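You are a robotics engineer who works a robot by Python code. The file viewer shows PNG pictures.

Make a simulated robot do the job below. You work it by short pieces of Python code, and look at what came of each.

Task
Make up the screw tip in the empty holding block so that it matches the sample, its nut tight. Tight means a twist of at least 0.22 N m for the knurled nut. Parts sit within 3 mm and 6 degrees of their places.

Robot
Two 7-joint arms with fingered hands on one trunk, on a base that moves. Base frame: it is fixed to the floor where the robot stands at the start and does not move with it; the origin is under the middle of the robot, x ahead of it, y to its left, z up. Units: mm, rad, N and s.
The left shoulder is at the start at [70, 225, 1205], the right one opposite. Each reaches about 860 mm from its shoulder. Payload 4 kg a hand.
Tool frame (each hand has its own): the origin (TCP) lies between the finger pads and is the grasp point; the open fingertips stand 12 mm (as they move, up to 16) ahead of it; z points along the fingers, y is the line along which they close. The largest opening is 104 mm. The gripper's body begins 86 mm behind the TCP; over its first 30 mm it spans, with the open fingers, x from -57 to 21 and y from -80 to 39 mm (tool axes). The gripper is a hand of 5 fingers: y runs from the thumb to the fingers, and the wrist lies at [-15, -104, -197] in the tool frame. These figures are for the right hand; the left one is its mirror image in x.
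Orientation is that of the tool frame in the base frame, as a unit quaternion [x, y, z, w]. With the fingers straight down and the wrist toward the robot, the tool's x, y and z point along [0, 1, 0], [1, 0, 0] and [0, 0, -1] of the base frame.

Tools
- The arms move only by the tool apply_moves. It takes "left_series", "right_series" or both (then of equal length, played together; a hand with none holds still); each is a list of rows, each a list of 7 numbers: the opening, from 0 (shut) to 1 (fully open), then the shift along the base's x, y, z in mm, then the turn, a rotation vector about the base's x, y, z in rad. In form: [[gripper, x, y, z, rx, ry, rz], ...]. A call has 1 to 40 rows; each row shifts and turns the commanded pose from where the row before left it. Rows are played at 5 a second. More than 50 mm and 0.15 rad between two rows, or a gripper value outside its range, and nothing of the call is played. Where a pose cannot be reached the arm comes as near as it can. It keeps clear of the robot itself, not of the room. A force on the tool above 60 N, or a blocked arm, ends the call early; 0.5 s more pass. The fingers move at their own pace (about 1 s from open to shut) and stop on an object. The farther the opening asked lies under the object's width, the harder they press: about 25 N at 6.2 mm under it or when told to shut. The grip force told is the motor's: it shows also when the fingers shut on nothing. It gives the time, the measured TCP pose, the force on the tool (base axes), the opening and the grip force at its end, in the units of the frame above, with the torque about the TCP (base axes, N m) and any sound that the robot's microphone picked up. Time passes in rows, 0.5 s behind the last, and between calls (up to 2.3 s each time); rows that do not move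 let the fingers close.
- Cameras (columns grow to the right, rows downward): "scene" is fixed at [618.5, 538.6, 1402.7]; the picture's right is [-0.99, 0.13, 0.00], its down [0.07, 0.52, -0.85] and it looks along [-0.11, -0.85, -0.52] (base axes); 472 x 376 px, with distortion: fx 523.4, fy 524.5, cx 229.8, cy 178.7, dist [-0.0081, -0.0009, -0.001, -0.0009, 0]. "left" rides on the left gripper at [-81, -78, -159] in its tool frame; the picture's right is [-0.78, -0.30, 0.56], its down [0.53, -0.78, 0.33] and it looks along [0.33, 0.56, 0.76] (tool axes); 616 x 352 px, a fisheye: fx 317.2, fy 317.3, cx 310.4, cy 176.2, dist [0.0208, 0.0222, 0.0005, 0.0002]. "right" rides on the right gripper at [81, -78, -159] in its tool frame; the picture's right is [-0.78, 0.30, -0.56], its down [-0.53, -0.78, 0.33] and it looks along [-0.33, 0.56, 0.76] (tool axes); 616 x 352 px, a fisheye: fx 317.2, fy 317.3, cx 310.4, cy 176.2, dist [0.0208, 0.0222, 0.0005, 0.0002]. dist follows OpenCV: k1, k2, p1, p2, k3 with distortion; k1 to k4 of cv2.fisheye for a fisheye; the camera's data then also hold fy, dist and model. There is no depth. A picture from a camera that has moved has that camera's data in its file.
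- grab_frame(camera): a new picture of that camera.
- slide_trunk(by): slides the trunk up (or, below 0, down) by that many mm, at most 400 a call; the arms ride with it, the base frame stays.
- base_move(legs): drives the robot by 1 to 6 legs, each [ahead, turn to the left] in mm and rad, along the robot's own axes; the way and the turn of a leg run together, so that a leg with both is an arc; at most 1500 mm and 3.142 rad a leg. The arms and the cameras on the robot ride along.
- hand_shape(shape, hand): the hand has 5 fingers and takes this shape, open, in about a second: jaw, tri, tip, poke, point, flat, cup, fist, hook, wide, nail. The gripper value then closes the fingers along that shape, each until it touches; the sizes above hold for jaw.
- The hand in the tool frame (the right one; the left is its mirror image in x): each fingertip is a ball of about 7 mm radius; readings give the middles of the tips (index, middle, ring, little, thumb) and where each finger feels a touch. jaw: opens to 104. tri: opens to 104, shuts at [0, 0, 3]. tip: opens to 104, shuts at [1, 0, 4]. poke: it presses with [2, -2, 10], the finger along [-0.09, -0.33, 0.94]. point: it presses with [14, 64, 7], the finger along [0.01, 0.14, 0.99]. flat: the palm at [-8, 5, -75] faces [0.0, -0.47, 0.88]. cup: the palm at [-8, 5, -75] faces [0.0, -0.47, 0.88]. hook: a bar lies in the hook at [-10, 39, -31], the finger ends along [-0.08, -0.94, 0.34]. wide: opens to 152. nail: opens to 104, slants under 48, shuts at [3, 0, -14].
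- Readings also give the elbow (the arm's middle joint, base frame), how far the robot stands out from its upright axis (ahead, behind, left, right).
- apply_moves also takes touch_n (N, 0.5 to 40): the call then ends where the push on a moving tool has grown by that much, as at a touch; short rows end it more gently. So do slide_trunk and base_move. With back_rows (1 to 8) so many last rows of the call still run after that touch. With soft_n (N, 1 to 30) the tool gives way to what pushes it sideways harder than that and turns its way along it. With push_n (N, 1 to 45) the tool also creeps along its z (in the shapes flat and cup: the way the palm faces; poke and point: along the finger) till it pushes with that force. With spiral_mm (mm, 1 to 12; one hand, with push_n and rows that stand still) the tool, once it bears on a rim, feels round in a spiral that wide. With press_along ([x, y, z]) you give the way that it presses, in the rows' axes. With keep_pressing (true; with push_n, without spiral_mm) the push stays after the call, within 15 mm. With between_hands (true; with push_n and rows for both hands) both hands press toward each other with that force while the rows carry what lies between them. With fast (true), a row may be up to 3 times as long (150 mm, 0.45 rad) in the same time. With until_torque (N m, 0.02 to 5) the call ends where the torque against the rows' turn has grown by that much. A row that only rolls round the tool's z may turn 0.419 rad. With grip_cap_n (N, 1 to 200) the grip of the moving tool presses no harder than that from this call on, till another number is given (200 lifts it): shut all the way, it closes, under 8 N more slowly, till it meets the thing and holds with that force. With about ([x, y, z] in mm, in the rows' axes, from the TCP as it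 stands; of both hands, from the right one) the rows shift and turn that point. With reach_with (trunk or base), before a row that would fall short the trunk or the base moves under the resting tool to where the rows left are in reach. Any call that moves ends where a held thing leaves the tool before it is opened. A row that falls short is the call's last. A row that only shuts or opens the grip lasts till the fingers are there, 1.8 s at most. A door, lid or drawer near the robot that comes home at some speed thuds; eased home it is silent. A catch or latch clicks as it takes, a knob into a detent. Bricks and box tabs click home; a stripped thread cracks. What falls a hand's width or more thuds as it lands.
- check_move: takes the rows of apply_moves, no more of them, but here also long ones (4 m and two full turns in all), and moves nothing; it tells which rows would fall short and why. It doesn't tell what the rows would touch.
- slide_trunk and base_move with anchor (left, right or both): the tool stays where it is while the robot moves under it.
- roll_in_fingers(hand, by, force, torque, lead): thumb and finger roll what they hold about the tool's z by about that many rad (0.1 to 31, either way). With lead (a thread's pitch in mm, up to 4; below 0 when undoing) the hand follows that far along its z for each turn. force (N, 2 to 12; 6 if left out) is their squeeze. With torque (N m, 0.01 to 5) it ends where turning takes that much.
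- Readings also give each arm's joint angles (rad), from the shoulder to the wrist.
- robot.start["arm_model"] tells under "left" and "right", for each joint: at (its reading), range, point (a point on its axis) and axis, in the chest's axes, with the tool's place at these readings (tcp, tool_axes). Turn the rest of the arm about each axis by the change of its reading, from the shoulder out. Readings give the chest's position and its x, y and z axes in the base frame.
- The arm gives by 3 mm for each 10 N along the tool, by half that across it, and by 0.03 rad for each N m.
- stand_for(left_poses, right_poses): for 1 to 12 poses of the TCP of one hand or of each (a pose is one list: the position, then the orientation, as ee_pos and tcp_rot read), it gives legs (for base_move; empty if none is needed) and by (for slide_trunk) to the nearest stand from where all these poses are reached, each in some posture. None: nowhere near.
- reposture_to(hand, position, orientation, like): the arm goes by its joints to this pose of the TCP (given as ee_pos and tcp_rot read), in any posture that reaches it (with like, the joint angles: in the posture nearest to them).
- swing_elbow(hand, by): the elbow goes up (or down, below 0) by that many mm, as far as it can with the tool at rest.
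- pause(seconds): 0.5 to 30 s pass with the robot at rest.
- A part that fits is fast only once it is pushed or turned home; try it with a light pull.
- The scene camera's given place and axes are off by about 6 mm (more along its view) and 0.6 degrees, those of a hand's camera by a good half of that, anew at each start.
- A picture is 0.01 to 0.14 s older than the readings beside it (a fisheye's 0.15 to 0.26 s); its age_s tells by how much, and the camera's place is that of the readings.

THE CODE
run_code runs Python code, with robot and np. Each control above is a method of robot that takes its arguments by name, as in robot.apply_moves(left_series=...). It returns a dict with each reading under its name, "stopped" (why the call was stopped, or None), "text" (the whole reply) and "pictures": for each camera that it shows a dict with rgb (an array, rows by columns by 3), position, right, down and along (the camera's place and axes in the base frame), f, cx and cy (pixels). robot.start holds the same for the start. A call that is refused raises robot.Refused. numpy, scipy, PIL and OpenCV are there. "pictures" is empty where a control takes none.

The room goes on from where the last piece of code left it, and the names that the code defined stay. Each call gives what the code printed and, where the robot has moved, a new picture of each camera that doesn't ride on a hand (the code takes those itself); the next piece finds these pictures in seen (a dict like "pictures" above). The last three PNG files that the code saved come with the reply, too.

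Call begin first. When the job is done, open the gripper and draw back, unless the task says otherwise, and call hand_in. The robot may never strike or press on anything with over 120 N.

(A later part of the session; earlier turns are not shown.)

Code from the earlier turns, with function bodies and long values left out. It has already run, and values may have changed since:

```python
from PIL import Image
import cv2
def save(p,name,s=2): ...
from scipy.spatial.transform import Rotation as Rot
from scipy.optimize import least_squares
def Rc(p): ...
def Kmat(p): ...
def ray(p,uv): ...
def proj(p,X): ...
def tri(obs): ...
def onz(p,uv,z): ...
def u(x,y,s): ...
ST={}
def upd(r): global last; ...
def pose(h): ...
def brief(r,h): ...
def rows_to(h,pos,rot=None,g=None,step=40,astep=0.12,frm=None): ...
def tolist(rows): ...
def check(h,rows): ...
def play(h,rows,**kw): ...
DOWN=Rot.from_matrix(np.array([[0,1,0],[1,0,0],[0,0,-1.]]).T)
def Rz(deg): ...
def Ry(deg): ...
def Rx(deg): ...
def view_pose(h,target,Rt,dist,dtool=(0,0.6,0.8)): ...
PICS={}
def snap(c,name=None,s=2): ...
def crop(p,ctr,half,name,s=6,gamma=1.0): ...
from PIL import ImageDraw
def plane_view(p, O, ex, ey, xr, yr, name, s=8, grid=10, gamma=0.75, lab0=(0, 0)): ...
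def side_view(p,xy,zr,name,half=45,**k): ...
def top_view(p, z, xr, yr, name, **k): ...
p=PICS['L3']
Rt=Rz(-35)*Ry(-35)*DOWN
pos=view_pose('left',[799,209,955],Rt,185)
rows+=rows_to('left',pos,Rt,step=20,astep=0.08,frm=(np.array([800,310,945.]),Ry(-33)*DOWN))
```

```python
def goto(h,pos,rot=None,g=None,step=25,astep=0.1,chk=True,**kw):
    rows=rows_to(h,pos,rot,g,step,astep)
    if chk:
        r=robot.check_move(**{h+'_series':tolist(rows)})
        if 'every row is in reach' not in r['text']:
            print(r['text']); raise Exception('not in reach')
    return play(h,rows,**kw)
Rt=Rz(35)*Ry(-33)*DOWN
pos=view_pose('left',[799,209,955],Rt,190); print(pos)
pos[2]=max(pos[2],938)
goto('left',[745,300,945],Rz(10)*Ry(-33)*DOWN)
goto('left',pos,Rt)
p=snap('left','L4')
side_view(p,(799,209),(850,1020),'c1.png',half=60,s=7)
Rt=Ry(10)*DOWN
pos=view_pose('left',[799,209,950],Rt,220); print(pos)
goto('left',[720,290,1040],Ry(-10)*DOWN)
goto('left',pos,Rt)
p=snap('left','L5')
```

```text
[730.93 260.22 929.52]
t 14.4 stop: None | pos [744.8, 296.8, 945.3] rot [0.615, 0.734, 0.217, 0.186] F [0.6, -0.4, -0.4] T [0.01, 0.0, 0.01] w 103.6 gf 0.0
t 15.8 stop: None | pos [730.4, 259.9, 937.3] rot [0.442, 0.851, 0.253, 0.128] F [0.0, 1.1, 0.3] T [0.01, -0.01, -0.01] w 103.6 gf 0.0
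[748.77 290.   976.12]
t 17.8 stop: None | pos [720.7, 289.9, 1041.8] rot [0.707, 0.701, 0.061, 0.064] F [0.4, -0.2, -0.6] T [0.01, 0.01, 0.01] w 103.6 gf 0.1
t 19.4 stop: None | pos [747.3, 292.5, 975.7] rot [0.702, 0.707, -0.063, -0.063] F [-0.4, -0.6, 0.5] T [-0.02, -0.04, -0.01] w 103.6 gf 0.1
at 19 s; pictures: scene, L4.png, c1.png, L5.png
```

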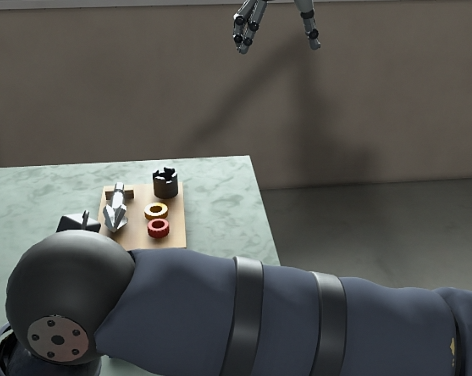

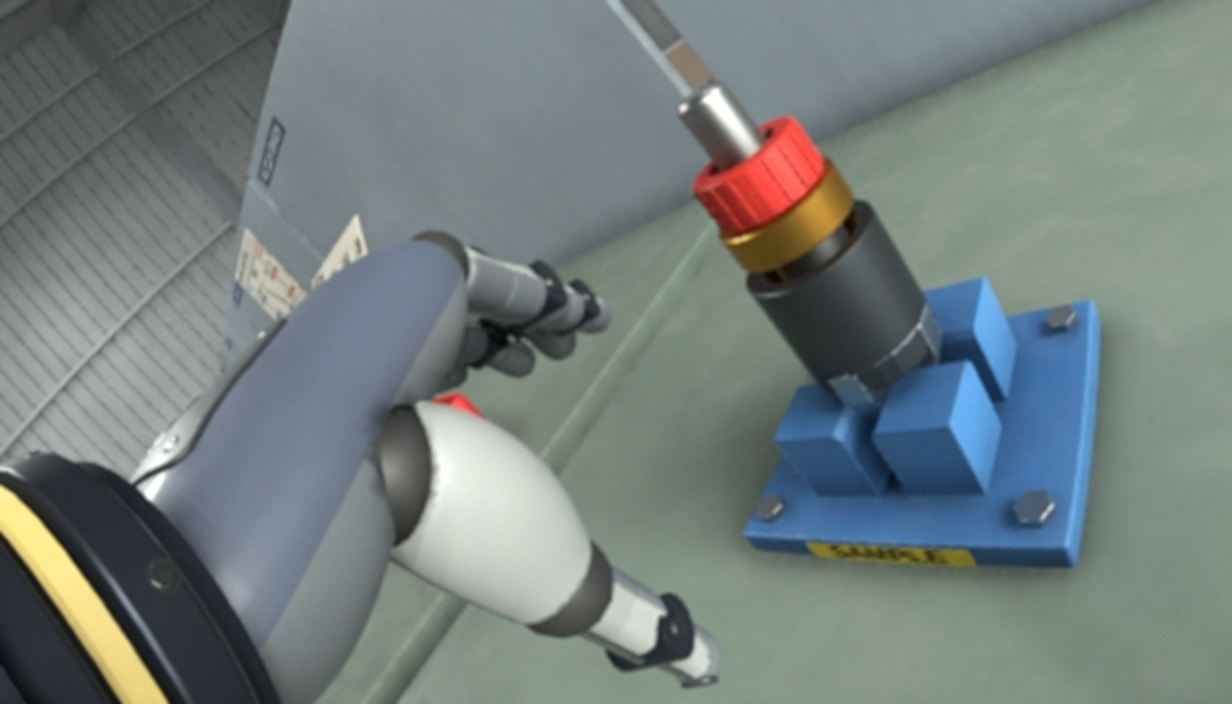

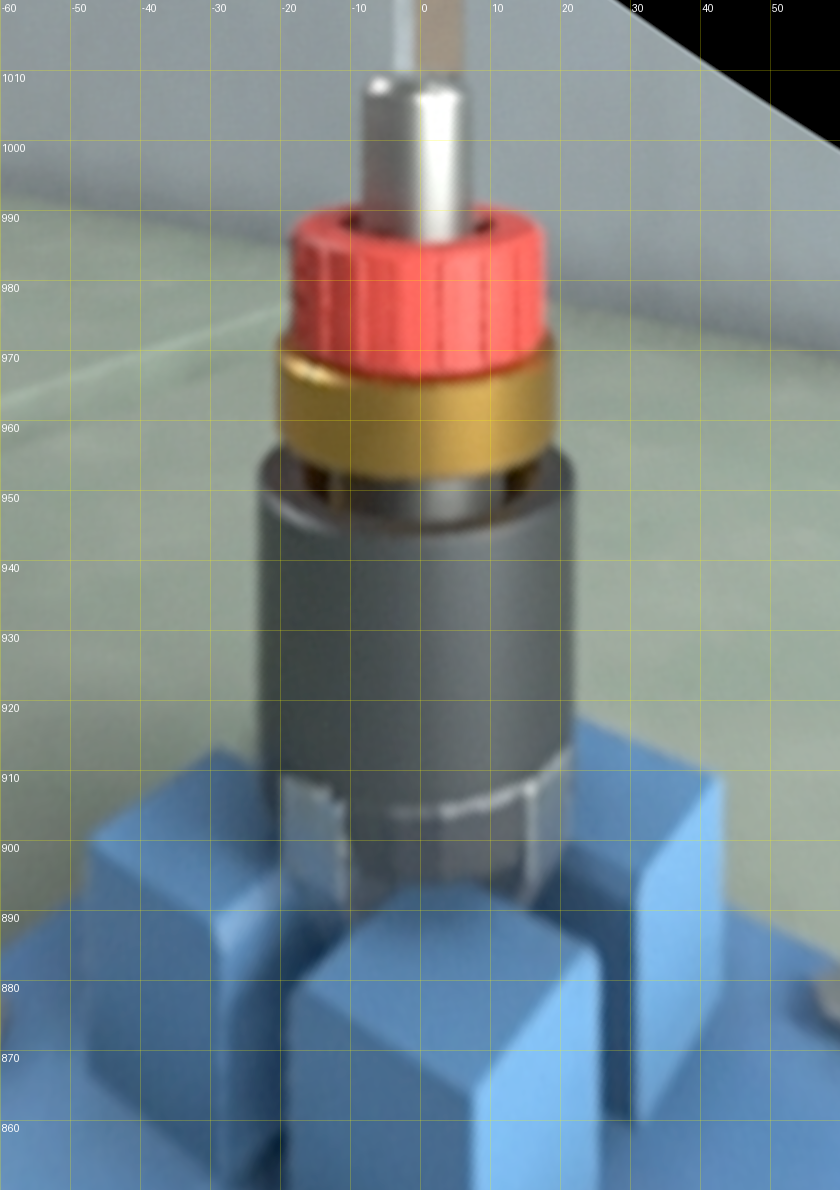

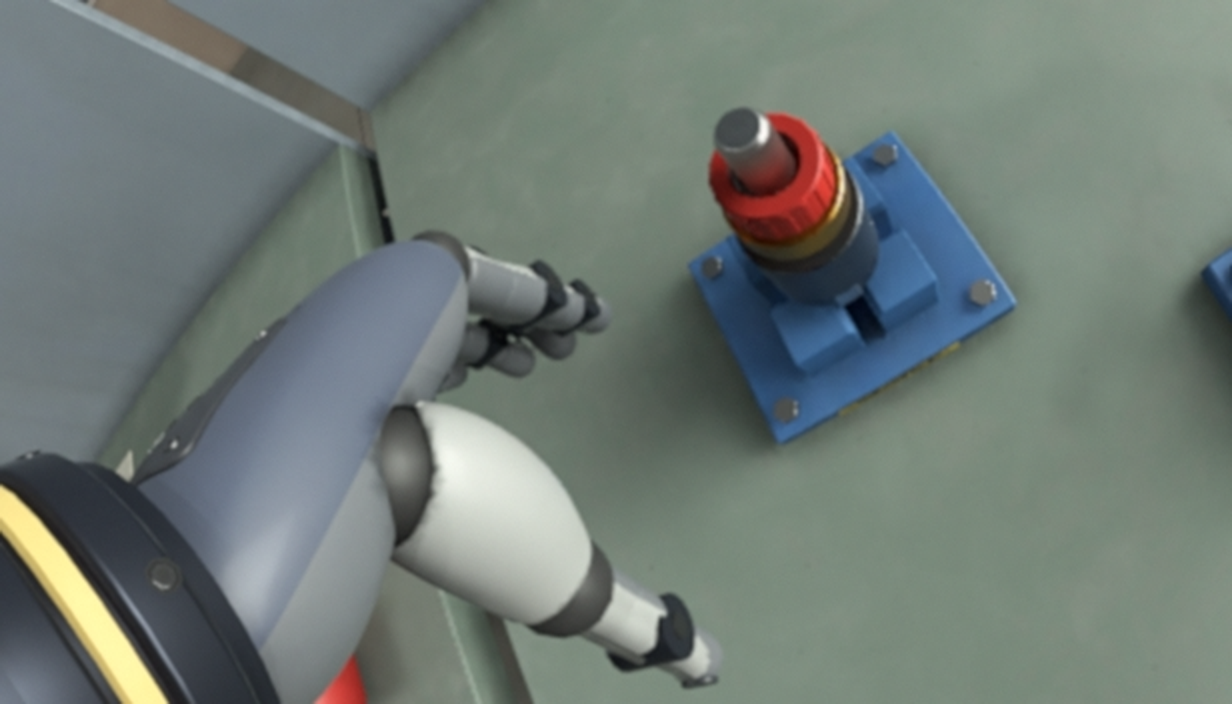

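```python
goto('left',[660,290,1050],DOWN)
Rt=Ry(20)*DOWN
pos=view_pose('left',[663,13,890],Rt,235); print(pos)
goto('left',[640,110,1030],Ry(10)*DOWN)
goto('left',pos,Rt)
p=snap('left','L6')
Rt=Rz(-40)*Ry(-5)*DOWN
pos=view_pose('left',[663,13,890],Rt,245); print(pos)
goto('left',pos,Rt)
p=snap('left','L7')
Rt=Rz(35)*Ry(-15)*DOWN
pos=view_pose('left',[663,13,895],Rt,245); print(pos)
goto('left',[610,105,965],Ry(-10)*DOWN)
goto('left',pos,Rt)
p=snap('left','L8')
```

```text
t 20.9 stop: None | pos [661.0, 289.1, 1047.7] rot [0.706, 0.708, 0.003, 0.001] F [0.4, 0.3, 0.3] T [0.03, 0.01, -0.02] w 103.6 gf 0.0
[613.72  94.   938.8 ]
t 23.1 stop: None | pos [641.9, 111.4, 1030.1] rot [0.705, 0.704, -0.063, -0.061] F [-0.3, 0.4, 0.3] T [0.02, -0.03, 0.01] w 103.6 gf 0.0
t 24.3 stop: None | pos [612.8, 93.7, 938.5] rot [0.696, 0.696, -0.122, -0.124] F [0.1, 0.6, 0.4] T [0.01, -0.01, 0.01] w 103.6 gf 0.1
[659.94 121.31 920.85]
t 26.6 stop: None | pos [658.2, 120.1, 922.1] rot [0.906, 0.42, 0.018, 0.04] F [0.1, 0.2, 0.3] T [0.01, -0.02, 0.01] w 103.6 gf 0.0
[554.1   35.63 912.88]
t 28.5 stop: None | pos [609.3, 105.0, 965.2] rot [0.703, 0.706, 0.061, 0.063] F [0.1, 0.9, -0.8] T [0.02, -0.01, -0.02] w 103.6 gf 0.1
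t 30.4 stop: None | pos [554.0, 34.2, 914.1] rot [0.459, 0.879, 0.115, 0.06] F [0.0, 0.5, 0.6] T [0.0, 0.01, 0.04] w 103.6 gf 0.1
at 30 s; pictures: scene, L6.png, L7.png, L8.png
```

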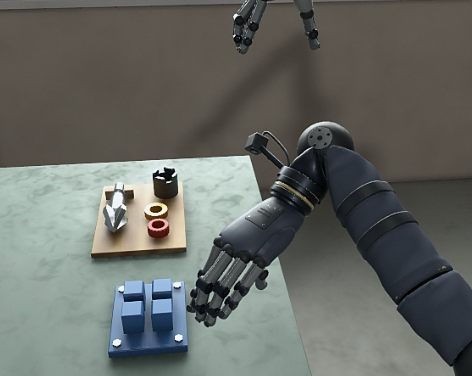

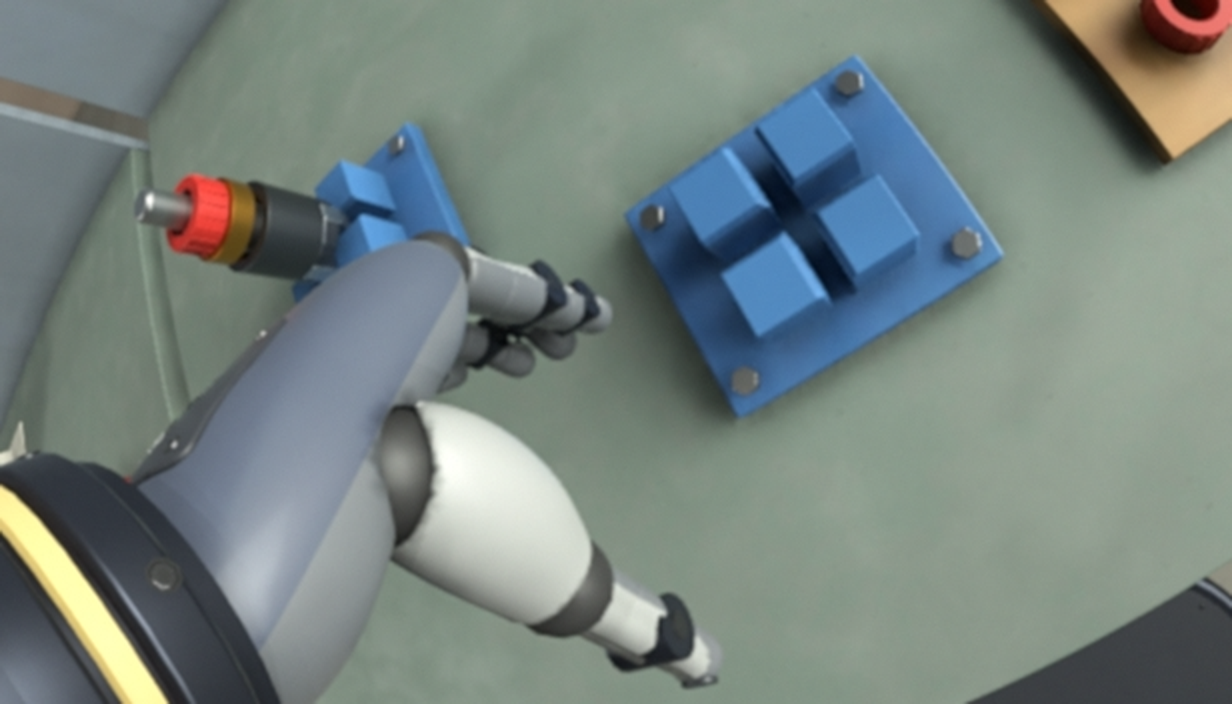

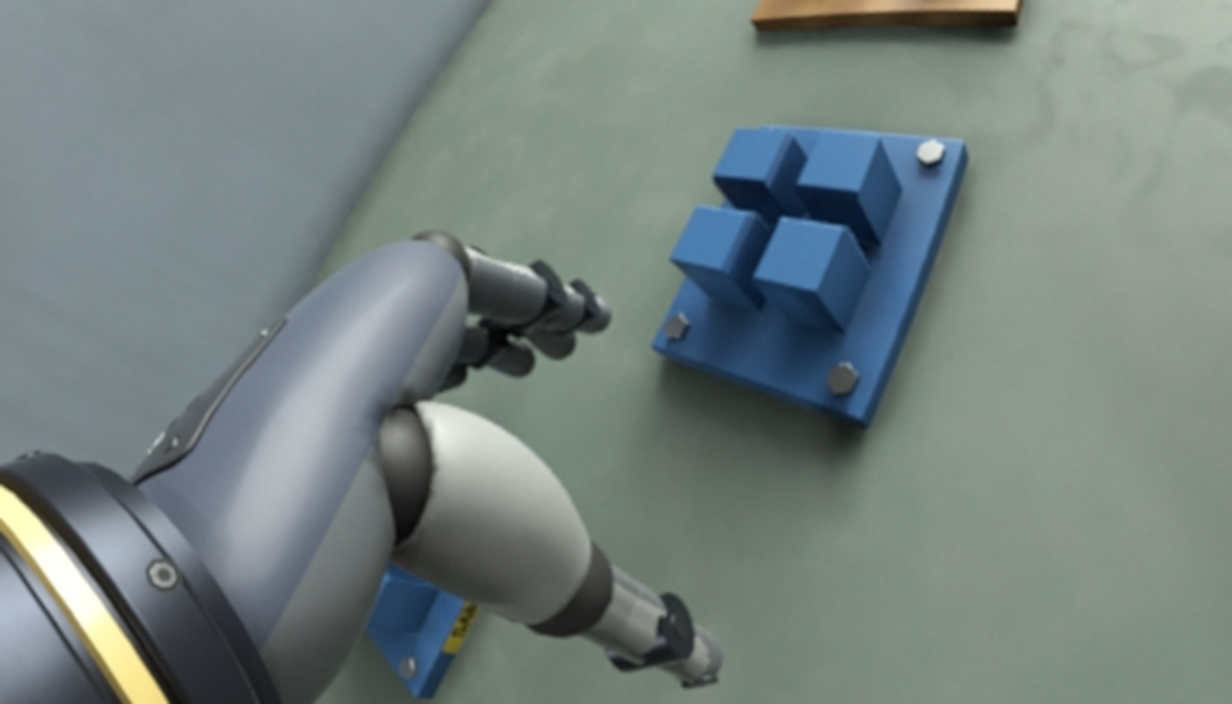

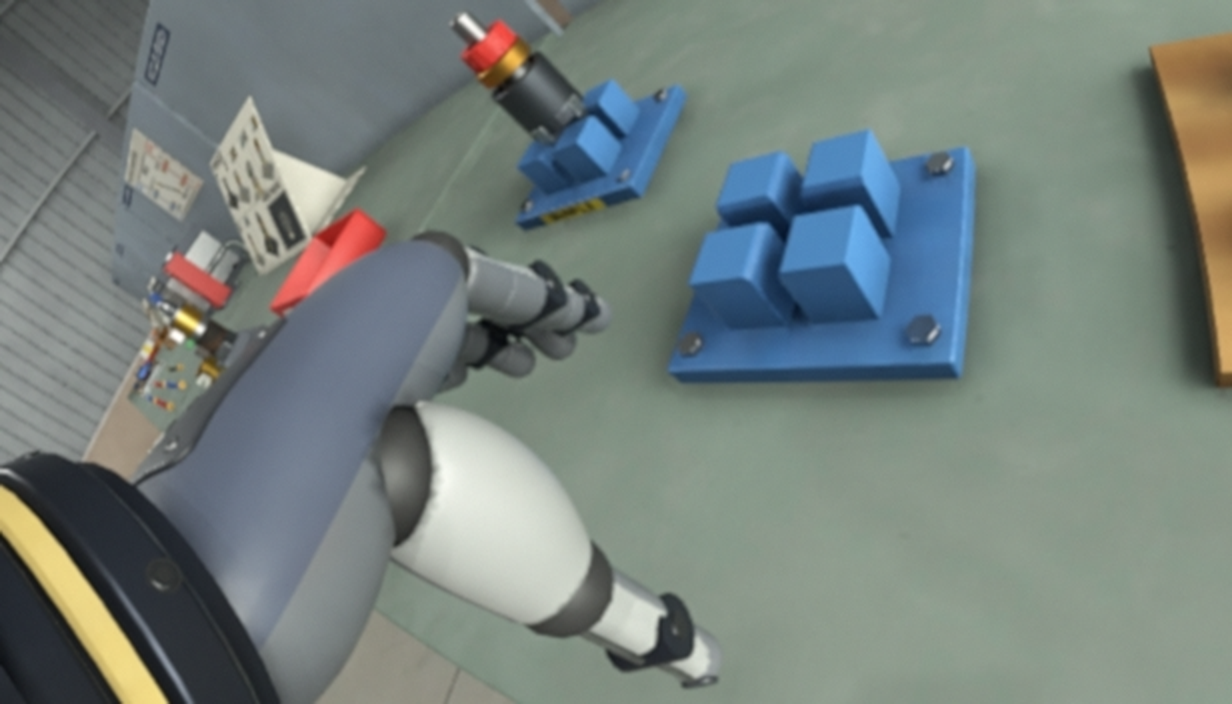

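```python
goto('left',[520,120,1000],Rz(10)*DOWN)
goto('left',[520,220,1050],DOWN)
Rt=Ry(15)*DOWN
pos=view_pose('right',[680,-225,885],Rt,255); print(pos)
goto('right',[590,-306,1040],Ry(10)*DOWN)
pos[2]=max(pos[2],965)
goto('right',pos,Rt)
p=snap('right','R1')
top_view(p,890,(590,770),(-330,-120),'c1.png',s=5)
```

```text
t 32.1 stop: None | pos [521.7, 122.4, 1000.4] rot [0.644, 0.765, 0.002, -0.002] F [-0.2, 0.5, 0.7] T [0.01, 0.06, 0.0] w 103.6 gf 0.1
t 33.7 stop: None | pos [518.0, 219.5, 1049.0] rot [0.705, 0.709, -0.002, 0.001] F [-1.2, 0.1, -0.8] T [-0.03, -0.02, -0.01] w 103.6 gf 0.1
[ 619.2  -306.    947.88]
t 35.8 stop: None | pos [588.7, -303.0, 1040.0] rot [0.703, 0.706, -0.062, -0.061] F [0.1, -0.2, 0.0] T [0.0, 0.02, 0.02] w 103.8 gf 0.1
t 37.2 stop: None | pos [619.1, -309.1, 966.4] rot [0.702, 0.701, -0.091, -0.092] F [0.3, -1.0, 0.0] T [-0.02, -0.01, 0.0] w 103.8 gf 0.0
at 37 s; pictures: scene, R1.png, c1.png
```

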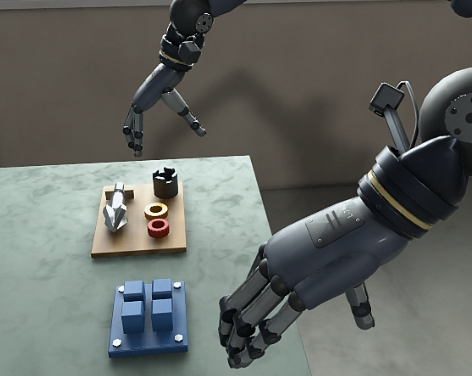

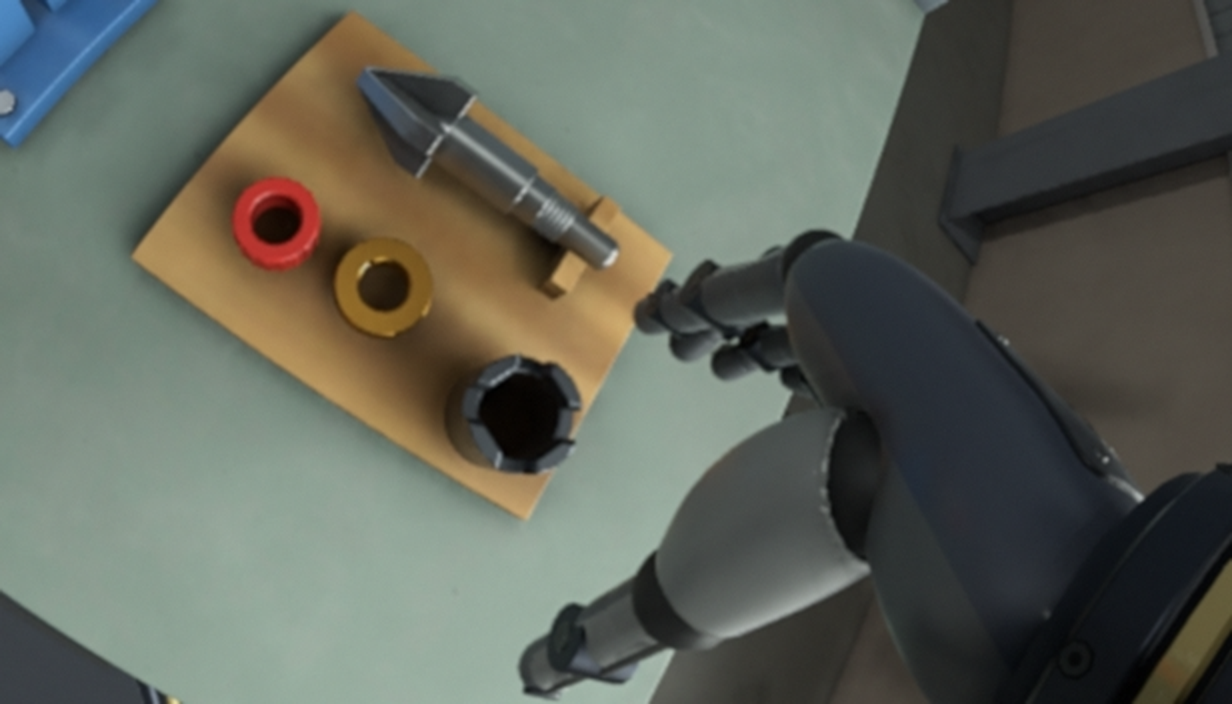

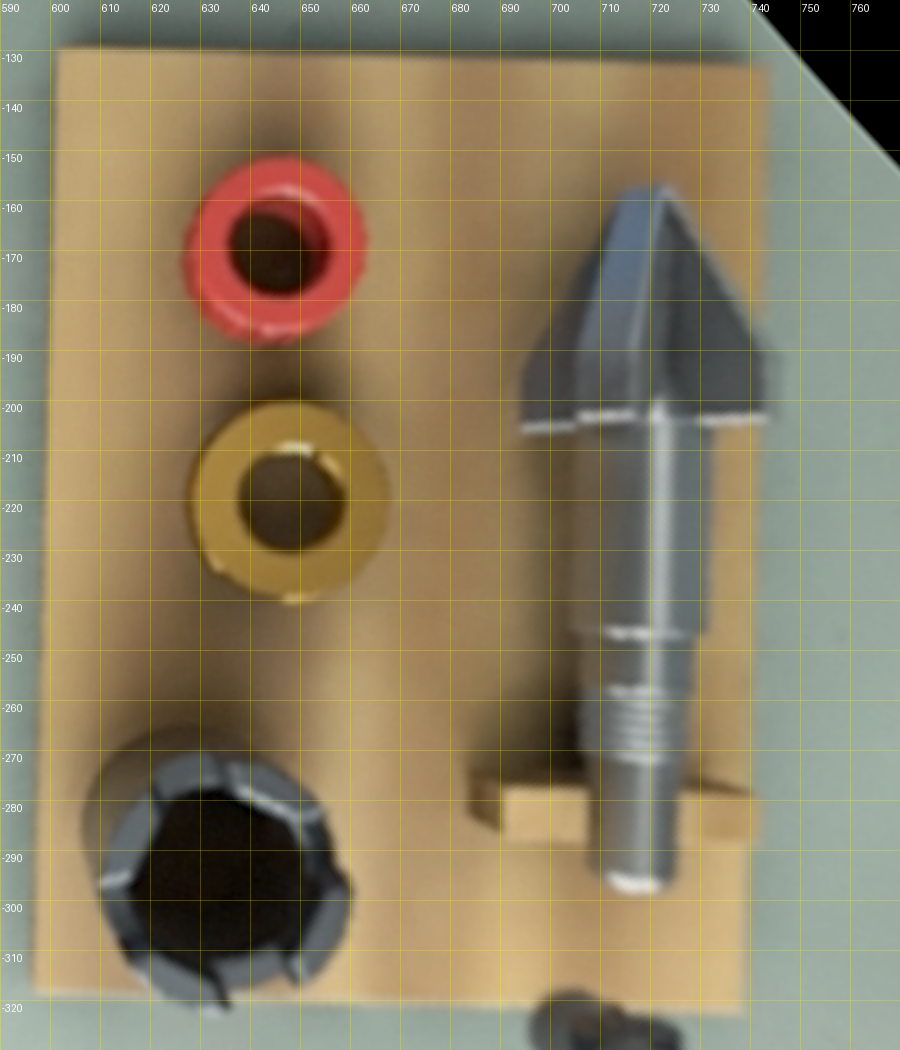

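```python
Rt=Ry(25)*DOWN
pos=view_pose('right',[718,-250,890],Rt,190); print(pos)
```

```text
[ 682.41 -331.    898.87]
at 37 s; pictures: none, as the robot has not moved
```

```python
goto('right',[640,-320,1000],Ry(15)*DOWN)
r=upd(robot.hand_shape(shape='fist',hand='right')); print(r['right_fingertips'])
Rt=Ry(22)*DOWN
goto('right',[690,-335,935],Rt)
p=snap('right','R2')
top_view(p,890,(680,760),(-310,-150),'c1.png',s=7)
Rt=Rz(0)*Ry(-22)*DOWN
pos=view_pose('right',[640,-260,895],Rt,200); print(pos)
```

```text
t 38.1 stop: None | pos [638.4, -317.3, 1000.4] rot [0.702, 0.699, -0.093, -0.095] F [0.3, -0.3, -0.5] T [0.01, 0.01, 0.0] w 103.8 gf 0.0
[[5.3, -5.1, -54.4], [-10.1, -8.2, -52.0], [-25.2, -10.0, -59.1], [-36.1, -9.3, -62.0], [22.1, 21.9, -20.9]]
right hand would fall short: row 2, 3, 4 (row 2: joint 1, 2 at its end (1 is at the shoulder); short by 8.0 mm and 0.017 rad; another posture of the arm reaches the last pose; with reach_with the robot looks for a place from which the rows are in reach)
right fingertips at the last pose, as now bent (base frame): [[706.0, -331.0, 987.0], [704.0, -346.0, 986.0], [705.0, -361.0, 993.0], [706.0, -372.0, 996.0], [720.0, -315.0, 946.0]]
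Traceback (most recent call last):
  File "code15", line 5, in <module>
    goto('right',[690,-335,935],Rt)
    ~~~~^^^^^^^^^^^^^^^^^^^^^^^^^^^
  File "code11", line 7, in goto
    print(r['text']); raise Exception('not in reach')
                      ^^^^^^^^^^^^^^^^^^^^^^^^^^^^^^^
Exception: not in reach
at 40 s; pictures: scene
```

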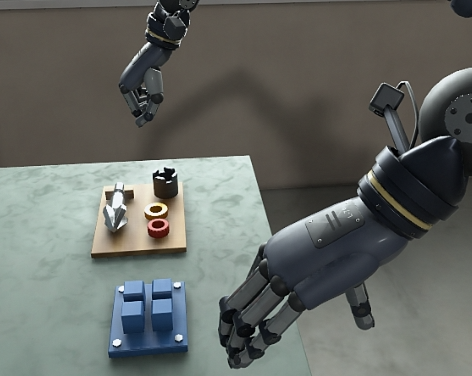

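```python
print(ST['right_joint angles'],ST['right_elbow'],ST['left_joint angles'],ST['left_elbow'],ST['chest position'],ST['trunk travel left (down, up)'])
AM=robot.start['arm_model']
def fk(h,q,chest=None,allp=False):
    m=AM[h]; Rr=np.eye(3); t=np.zeros(3); pts=[]
    for i in range(7):
        a=np.array(m['axis'][i]); a/=np.linalg.norm(a); c=np.array(m['point'][i])
        pts.append(Rr@c+t)
        Ri=Rot.from_rotvec(a*(q[i]-m['at'][i])).as_matrix()
        t=Rr@(c-Ri@c)+t; Rr=Rr@Ri
    ch=np.array(ST['chest position'] if chest is None else chest)
    P_=Rr@np.array(m['tcp'])+t+ch
    Ro=Rot.from_matrix(Rr@np.array(m['tool_axes']).T)
    return (P_,Ro,np.array(pts)+ch) if allp else (P_,Ro)
for h in ('left','right'):
    a,b,c=fk(h,ST[h+'_joint angles'],allp=True); print(a,b.as_quat(),ST[h+'_ee_pos'],c[3])
def ik(h,pos,rot,q0,chest=None,wq=0.5,margin=0.05):
    rg=np.array(AM[h]['range']); lo,hi=rg[:,0]+margin,rg[:,1]-margin
    q0=np.clip(q0,lo+1e-3,hi-1e-3)
    def f(q):
        a,b=fk(h,q,chest); return np.r_[a-pos,300*(b*rot.inv()).as_rotvec(),wq*(q-q0)]
    s=least_squares(f,q0,bounds=(lo,hi),max_nfev=60)
    return s.x,np.linalg.norm(s.fun[:6])
def iks(h,pos,rot,n=14,chest=None,seed=0):
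    rg=np.array(AM[h]['range']); rng=np.random.default_rng(seed); out=[]
    for i in range(n):
        q,e=ik(h,np.array(pos,float),rot,rng.uniform(rg[:,0],rg[:,1])*0.8,chest)
        if e<1.5:
            mg=np.min(np.minimum(q-rg[:,0],rg[:,1]-q)); out.append((mg,q,fk(h,q,chest,True)[2][3]))
    out.sort(key=lambda x:-x[0]); return out
for o in iks('right',[690,-335,935],Ry(22)*DOWN,20): print(o)
```

```text
[-1.045, 2.485, 0.658, 1.316, 1.984, -0.831, 0.445] [311.6, -419.4, 1323.9] [0.92, 0.784, -0.611, 2.126, 0.82, -1.791, 0.834] [271.4, 449.0, 1070.9] [0.6, 1.6, 1205.3] [-700.0, 240.0]
[ 518.4   221.6  1048.62] [ 0.7   0.71 -0.    0.  ] [518.2, 219.2, 1048.4] [ 272.74  451.57 1071.95]
[ 638.45 -316.67 1000.98] [ 0.7   0.7  -0.09 -0.1 ] [638.1, -317.3, 1000.7] [ 310.88 -415.1  1326.66]
(np.float64(0.5129129296154471), array([ 1.21,  0.45, -0.69,  0.73,  0.8 , -1.49,  0.06]), array([ 359.55, -354.77, 1113.52]))
(np.float64(0.49492897495688504), array([ 1.2 ,  0.43, -0.62,  0.73,  0.73, -1.51,  0.04]), array([ 360.2 , -349.9 , 1108.87]))
(np.float64(0.4900651830782423), array([ 1.19,  0.42, -0.6 ,  0.73,  0.71, -1.52,  0.04]), array([ 360.4 , -348.47, 1107.62]))
(np.float64(0.4367081602734184), array([ 1.15,  0.34, -0.34,  0.73,  0.47, -1.57, -0.04]), array([ 363.69, -327.88, 1094.16]))
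(np.float64(0.41314893604554914), array([ 1.13,  0.29, -0.18,  0.73,  0.32, -1.59, -0.1 ]), array([ 366.33, -313.27, 1088.54]))
(np.float64(0.4015934210105392), array([ 1.13,  0.25, -0.06,  0.73,  0.2 , -1.61, -0.14]), array([ 368.48, -302.17, 1086.  ]))
(np.float64(0.3855622873588235), array([ 1.21, -0.02,  0.69,  0.73, -0.56, -1.55, -0.43]), array([ 385.11, -230.81, 1104.25]))
(np.float64(0.2882787652259116), array([ 1.64, -0.11,  2.01,  0.73,  1.35,  1.12,  2.53]), array([ 400.16, -204.04, 1220.17]))
(np.float64(0.26559491373110167), array([ 1.4 , -0.14,  1.32,  0.73,  1.99,  1.38,  2.56]), array([ 396.2 , -197.81, 1155.06]))
(np.float64(0.25516271075083996), array([ 1.49, -0.15,  1.57,  0.73, -1.38, -1.29, -0.61]), array([ 398.76, -194.99, 1178.81]))
(np.float64(0.20228029314206353), array([ 1.75, -0.04,  2.36,  0.73, -2.16, -1.  , -0.55]), array([ 398.19, -224.38, 1248.81]))
(np.float64(0.050000000002944134), array([ 1.52,  0.57, -1.65,  0.75, -1.57,  1.21, -2.95]), array([ 358.93, -383.93, 1188.62]))
(np.float64(0.05000000000075788), array([ 1.52,  0.57, -1.65,  0.75, -1.58,  1.21, -2.95]), array([ 358.9 , -383.95, 1188.27]))
at 40 s; pictures: none, as the robot has not moved
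```

```python
goto('right',[540,-310,1100],DOWN)
q,e=ik('right',np.array([540,-310,1100.]),DOWN,np.array([1.0,0.8,-0.8,2.0,0.9,-1.7,0.8])); print(q,e,fk('right',q,allp=True)[2][3])
r=upd(robot.reposture_to(hand='right',position=[540,-310,1100],orientation=[float(x) for x in DOWN.as_quat()],like=[float(x) for x in q]))
print(r['text'])
```

```text
t 41.4 stop: None | pos [542.1, -312.9, 1098.9] rot [0.707, 0.707, 0.002, 0.003] F [0.3, -0.5, -0.1] T [0.0, 0.04, 0.01] w 96.0 gf 0.2
[ 1.07  1.01 -0.61  1.96  1.06 -1.66  0.65] 0.000493061365850334 [ 240.39 -498.77 1129.37]
time: 44.7
left_ee_pos: [517.9, 219.6, 1049.5]
left_tcp_rot: [0.705, 0.709, -0.002, 0.001]
left_force: [-0.2, -0.2, -0.7]
left_torque: [-0.03, 0.0, -0.01]
left_grip_width: 103.6
left_grasp_force: 0.1
left_shape: jaw
left_fingertips: [[-5.8, 58.1, 2.9], [10.4, 59.1, 4.0], [28.8, 60.4, 0.7], [43.2, 56.5, -18.9], [0.2, -59.0, 1.6]]
left_joint angles: [0.918, 0.784, -0.611, 2.126, 0.819, -1.787, 0.834]
left_elbow: [271.4, 449.0, 1070.9]
right_ee_pos: [541.3, -310.0, 1100.6]
right_tcp_rot: [0.708, 0.706, 0.001, 0.002]
right_force: [-0.2, 0.5, 0.6]
right_torque: [0.01, 0.0, -0.04]
right_grip_width: 96.0
right_grasp_force: 0.0
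right_shape: fist
right_fingertips: [[5.8, -5.6, -57.9], [-9.5, -8.0, -57.3], [-25.0, -9.5, -63.0], [-36.9, -9.9, -67.7], [20.1, 18.3, -18.8]]
right_joint angles: [1.047, 0.998, -0.586, 1.963, 1.04, -1.667, 0.646]
right_elbow: [239.9, -495.0, 1120.7]
trunk travel left (down, up): [-700.0, 240.0]
robot x, y, heading: [-0.2, 0.4, 0.002]
stands out: [594.0, 270.0, 529.0, 577.0]
chest position: [0.2, 0.3, 1206.3]
chest axes: [[1.0, 0.0, 0.0001], [0.0, 1.0, 0.0001], [-0.0001, -0.0001, 1.0]]
at 45 s; pictures: scene
```

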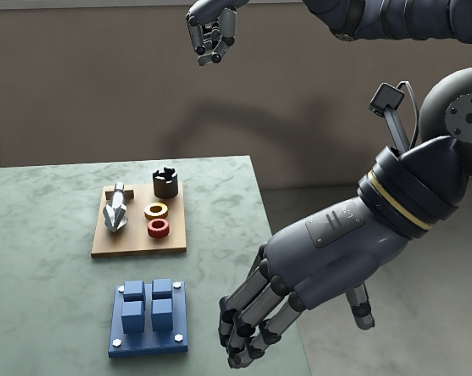

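```python
goto('right',[650,-325,1000],Ry(15)*DOWN)
goto('right',[690,-335,930],Ry(22)*DOWN)
p=snap('right','R2')
top_view(p,890,(680,760),(-310,-150),'c1.png',s=7)
goto('right',[670,-350,960],Ry(0)*DOWN)
Rt=Ry(-22)*DOWN
goto('right',[625,-355,930],Rt)
p=snap('right','R3')
```

```text
t 46.4 stop: None | pos [647.9, -325.5, 999.3] rot [0.699, 0.703, -0.092, -0.094] F [-0.7, -0.1, 0.3] T [0.01, -0.02, 0.02] w 96.0 gf 0.1
t 47.7 stop: None | pos [691.2, -335.3, 930.6] rot [0.695, 0.693, -0.134, -0.137] F [-0.3, 0.7, -0.8] T [-0.01, 0.0, 0.01] w 96.0 gf 0.1
t 48.9 stop: None | pos [670.1, -348.6, 958.8] rot [0.708, 0.706, -0.003, 0.003] F [-0.3, 0.6, 0.0] T [0.02, 0.01, 0.0] w 96.0 gf 0.0
t 50.2 stop: None | pos [624.0, -357.1, 929.1] rot [0.695, 0.694, 0.133, 0.134] F [0.5, -0.4, 0.1] T [-0.03, -0.03, -0.03] w 96.0 gf 0.0
at 50 s; pictures: scene, R2.png, c1.png, R3.png
```

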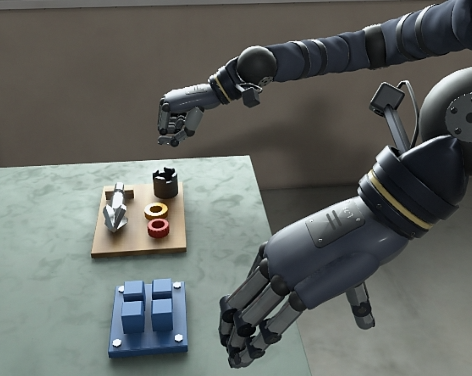

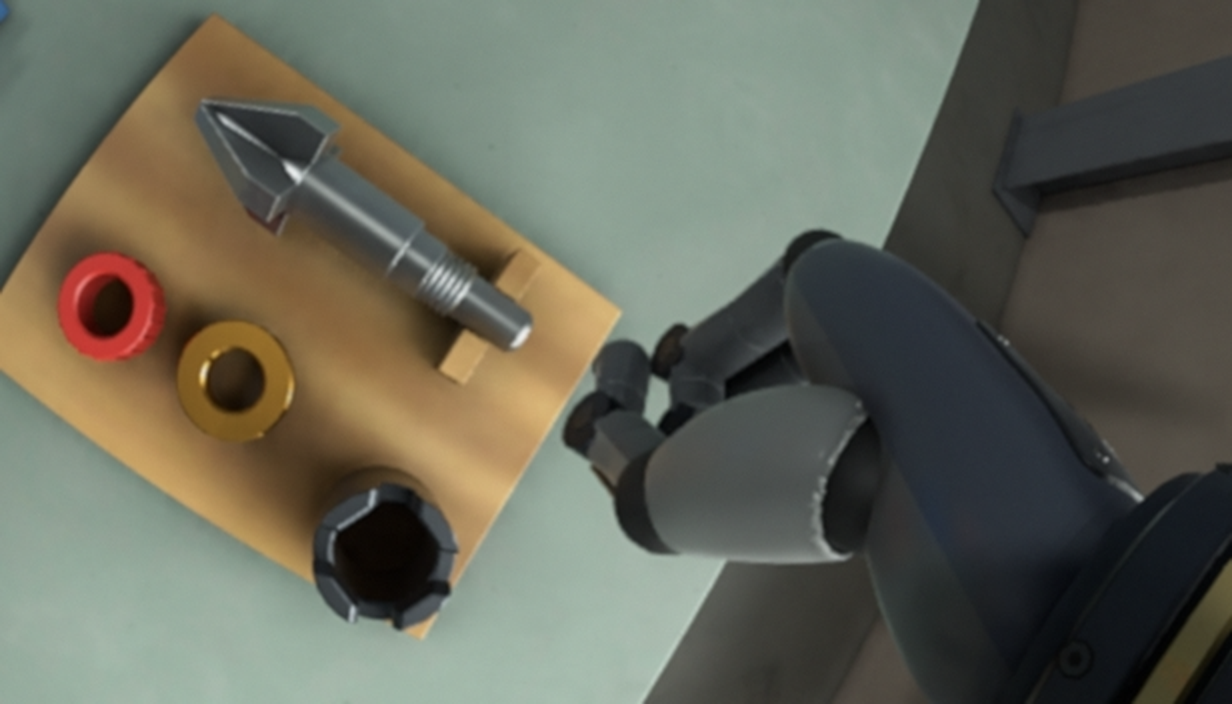

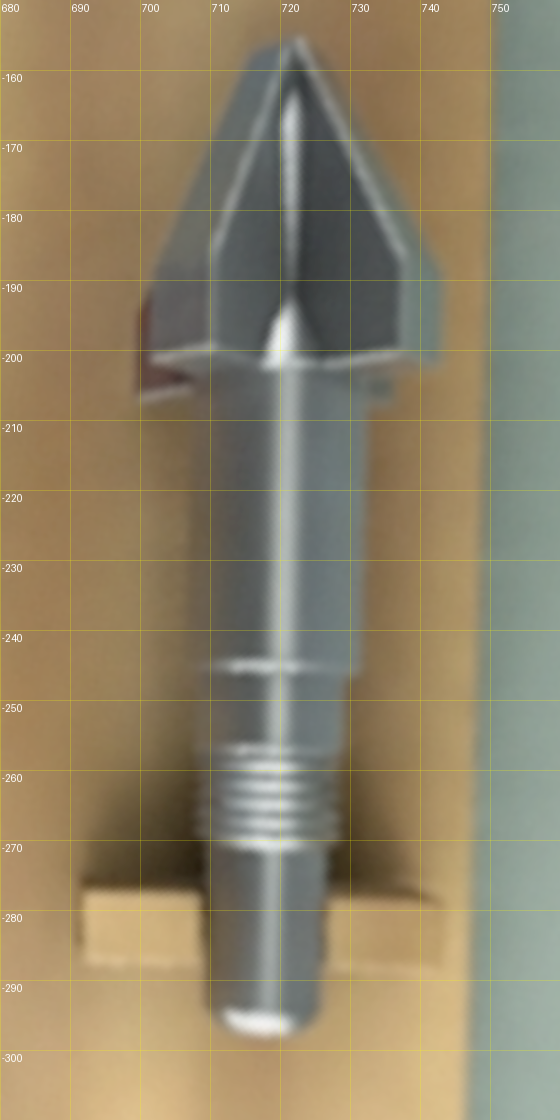

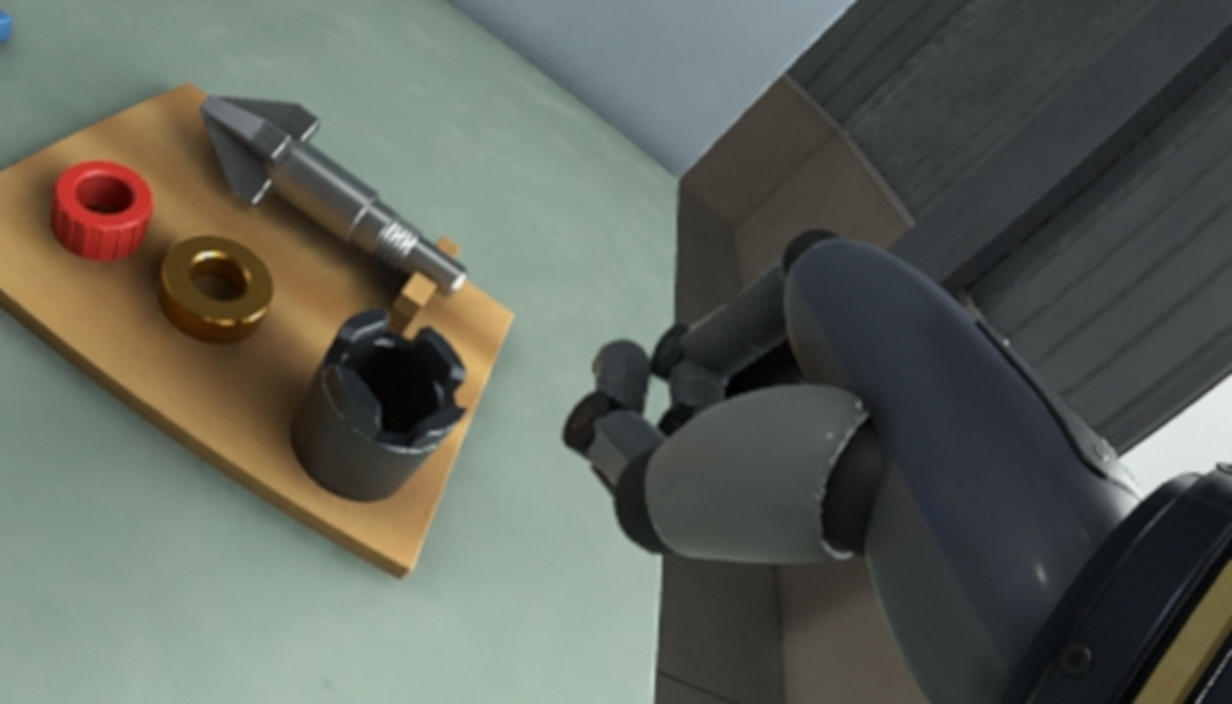

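```python
goto('right',[620,-330,990],Ry(-10)*DOWN)
goto('right',[690,-300,960],Rz(45)*Ry(-5)*DOWN)
p=snap('right','R4')
goto('right',[640,-130,980],Rz(40)*Ry(-10)*DOWN)
p=snap('right','R5')
goto('right',[620,-80,960],Rz(0)*Ry(15)*DOWN)
p=snap('right','R6')
```

```text
t 51.4 stop: None | pos [619.1, -330.4, 989.5] rot [0.703, 0.706, 0.063, 0.06] F [-0.5, -0.6, -0.2] T [0.03, 0.0, 0.01] w 96.0 gf 0.2
t 53.5 stop: None | pos [692.2, -298.6, 961.4] rot [0.383, 0.923, 0.044, 0.017] F [-0.6, 0.7, 0.9] T [-0.01, -0.01, -0.01] w 96.0 gf 0.0
t 55.6 stop: None | pos [639.5, -129.9, 976.9] rot [0.419, 0.904, 0.076, 0.036] F [-0.7, -0.4, -0.5] T [0.0, -0.03, 0.02] w 96.0 gf 0.0
t 57.8 stop: None | pos [619.6, -78.1, 964.0] rot [0.703, 0.699, -0.093, -0.091] F [-0.5, -0.2, -0.3] T [-0.02, -0.01, 0.02] w 96.0 gf 0.1
at 58 s; pictures: scene, R4.png, R5.png, R6.png
```

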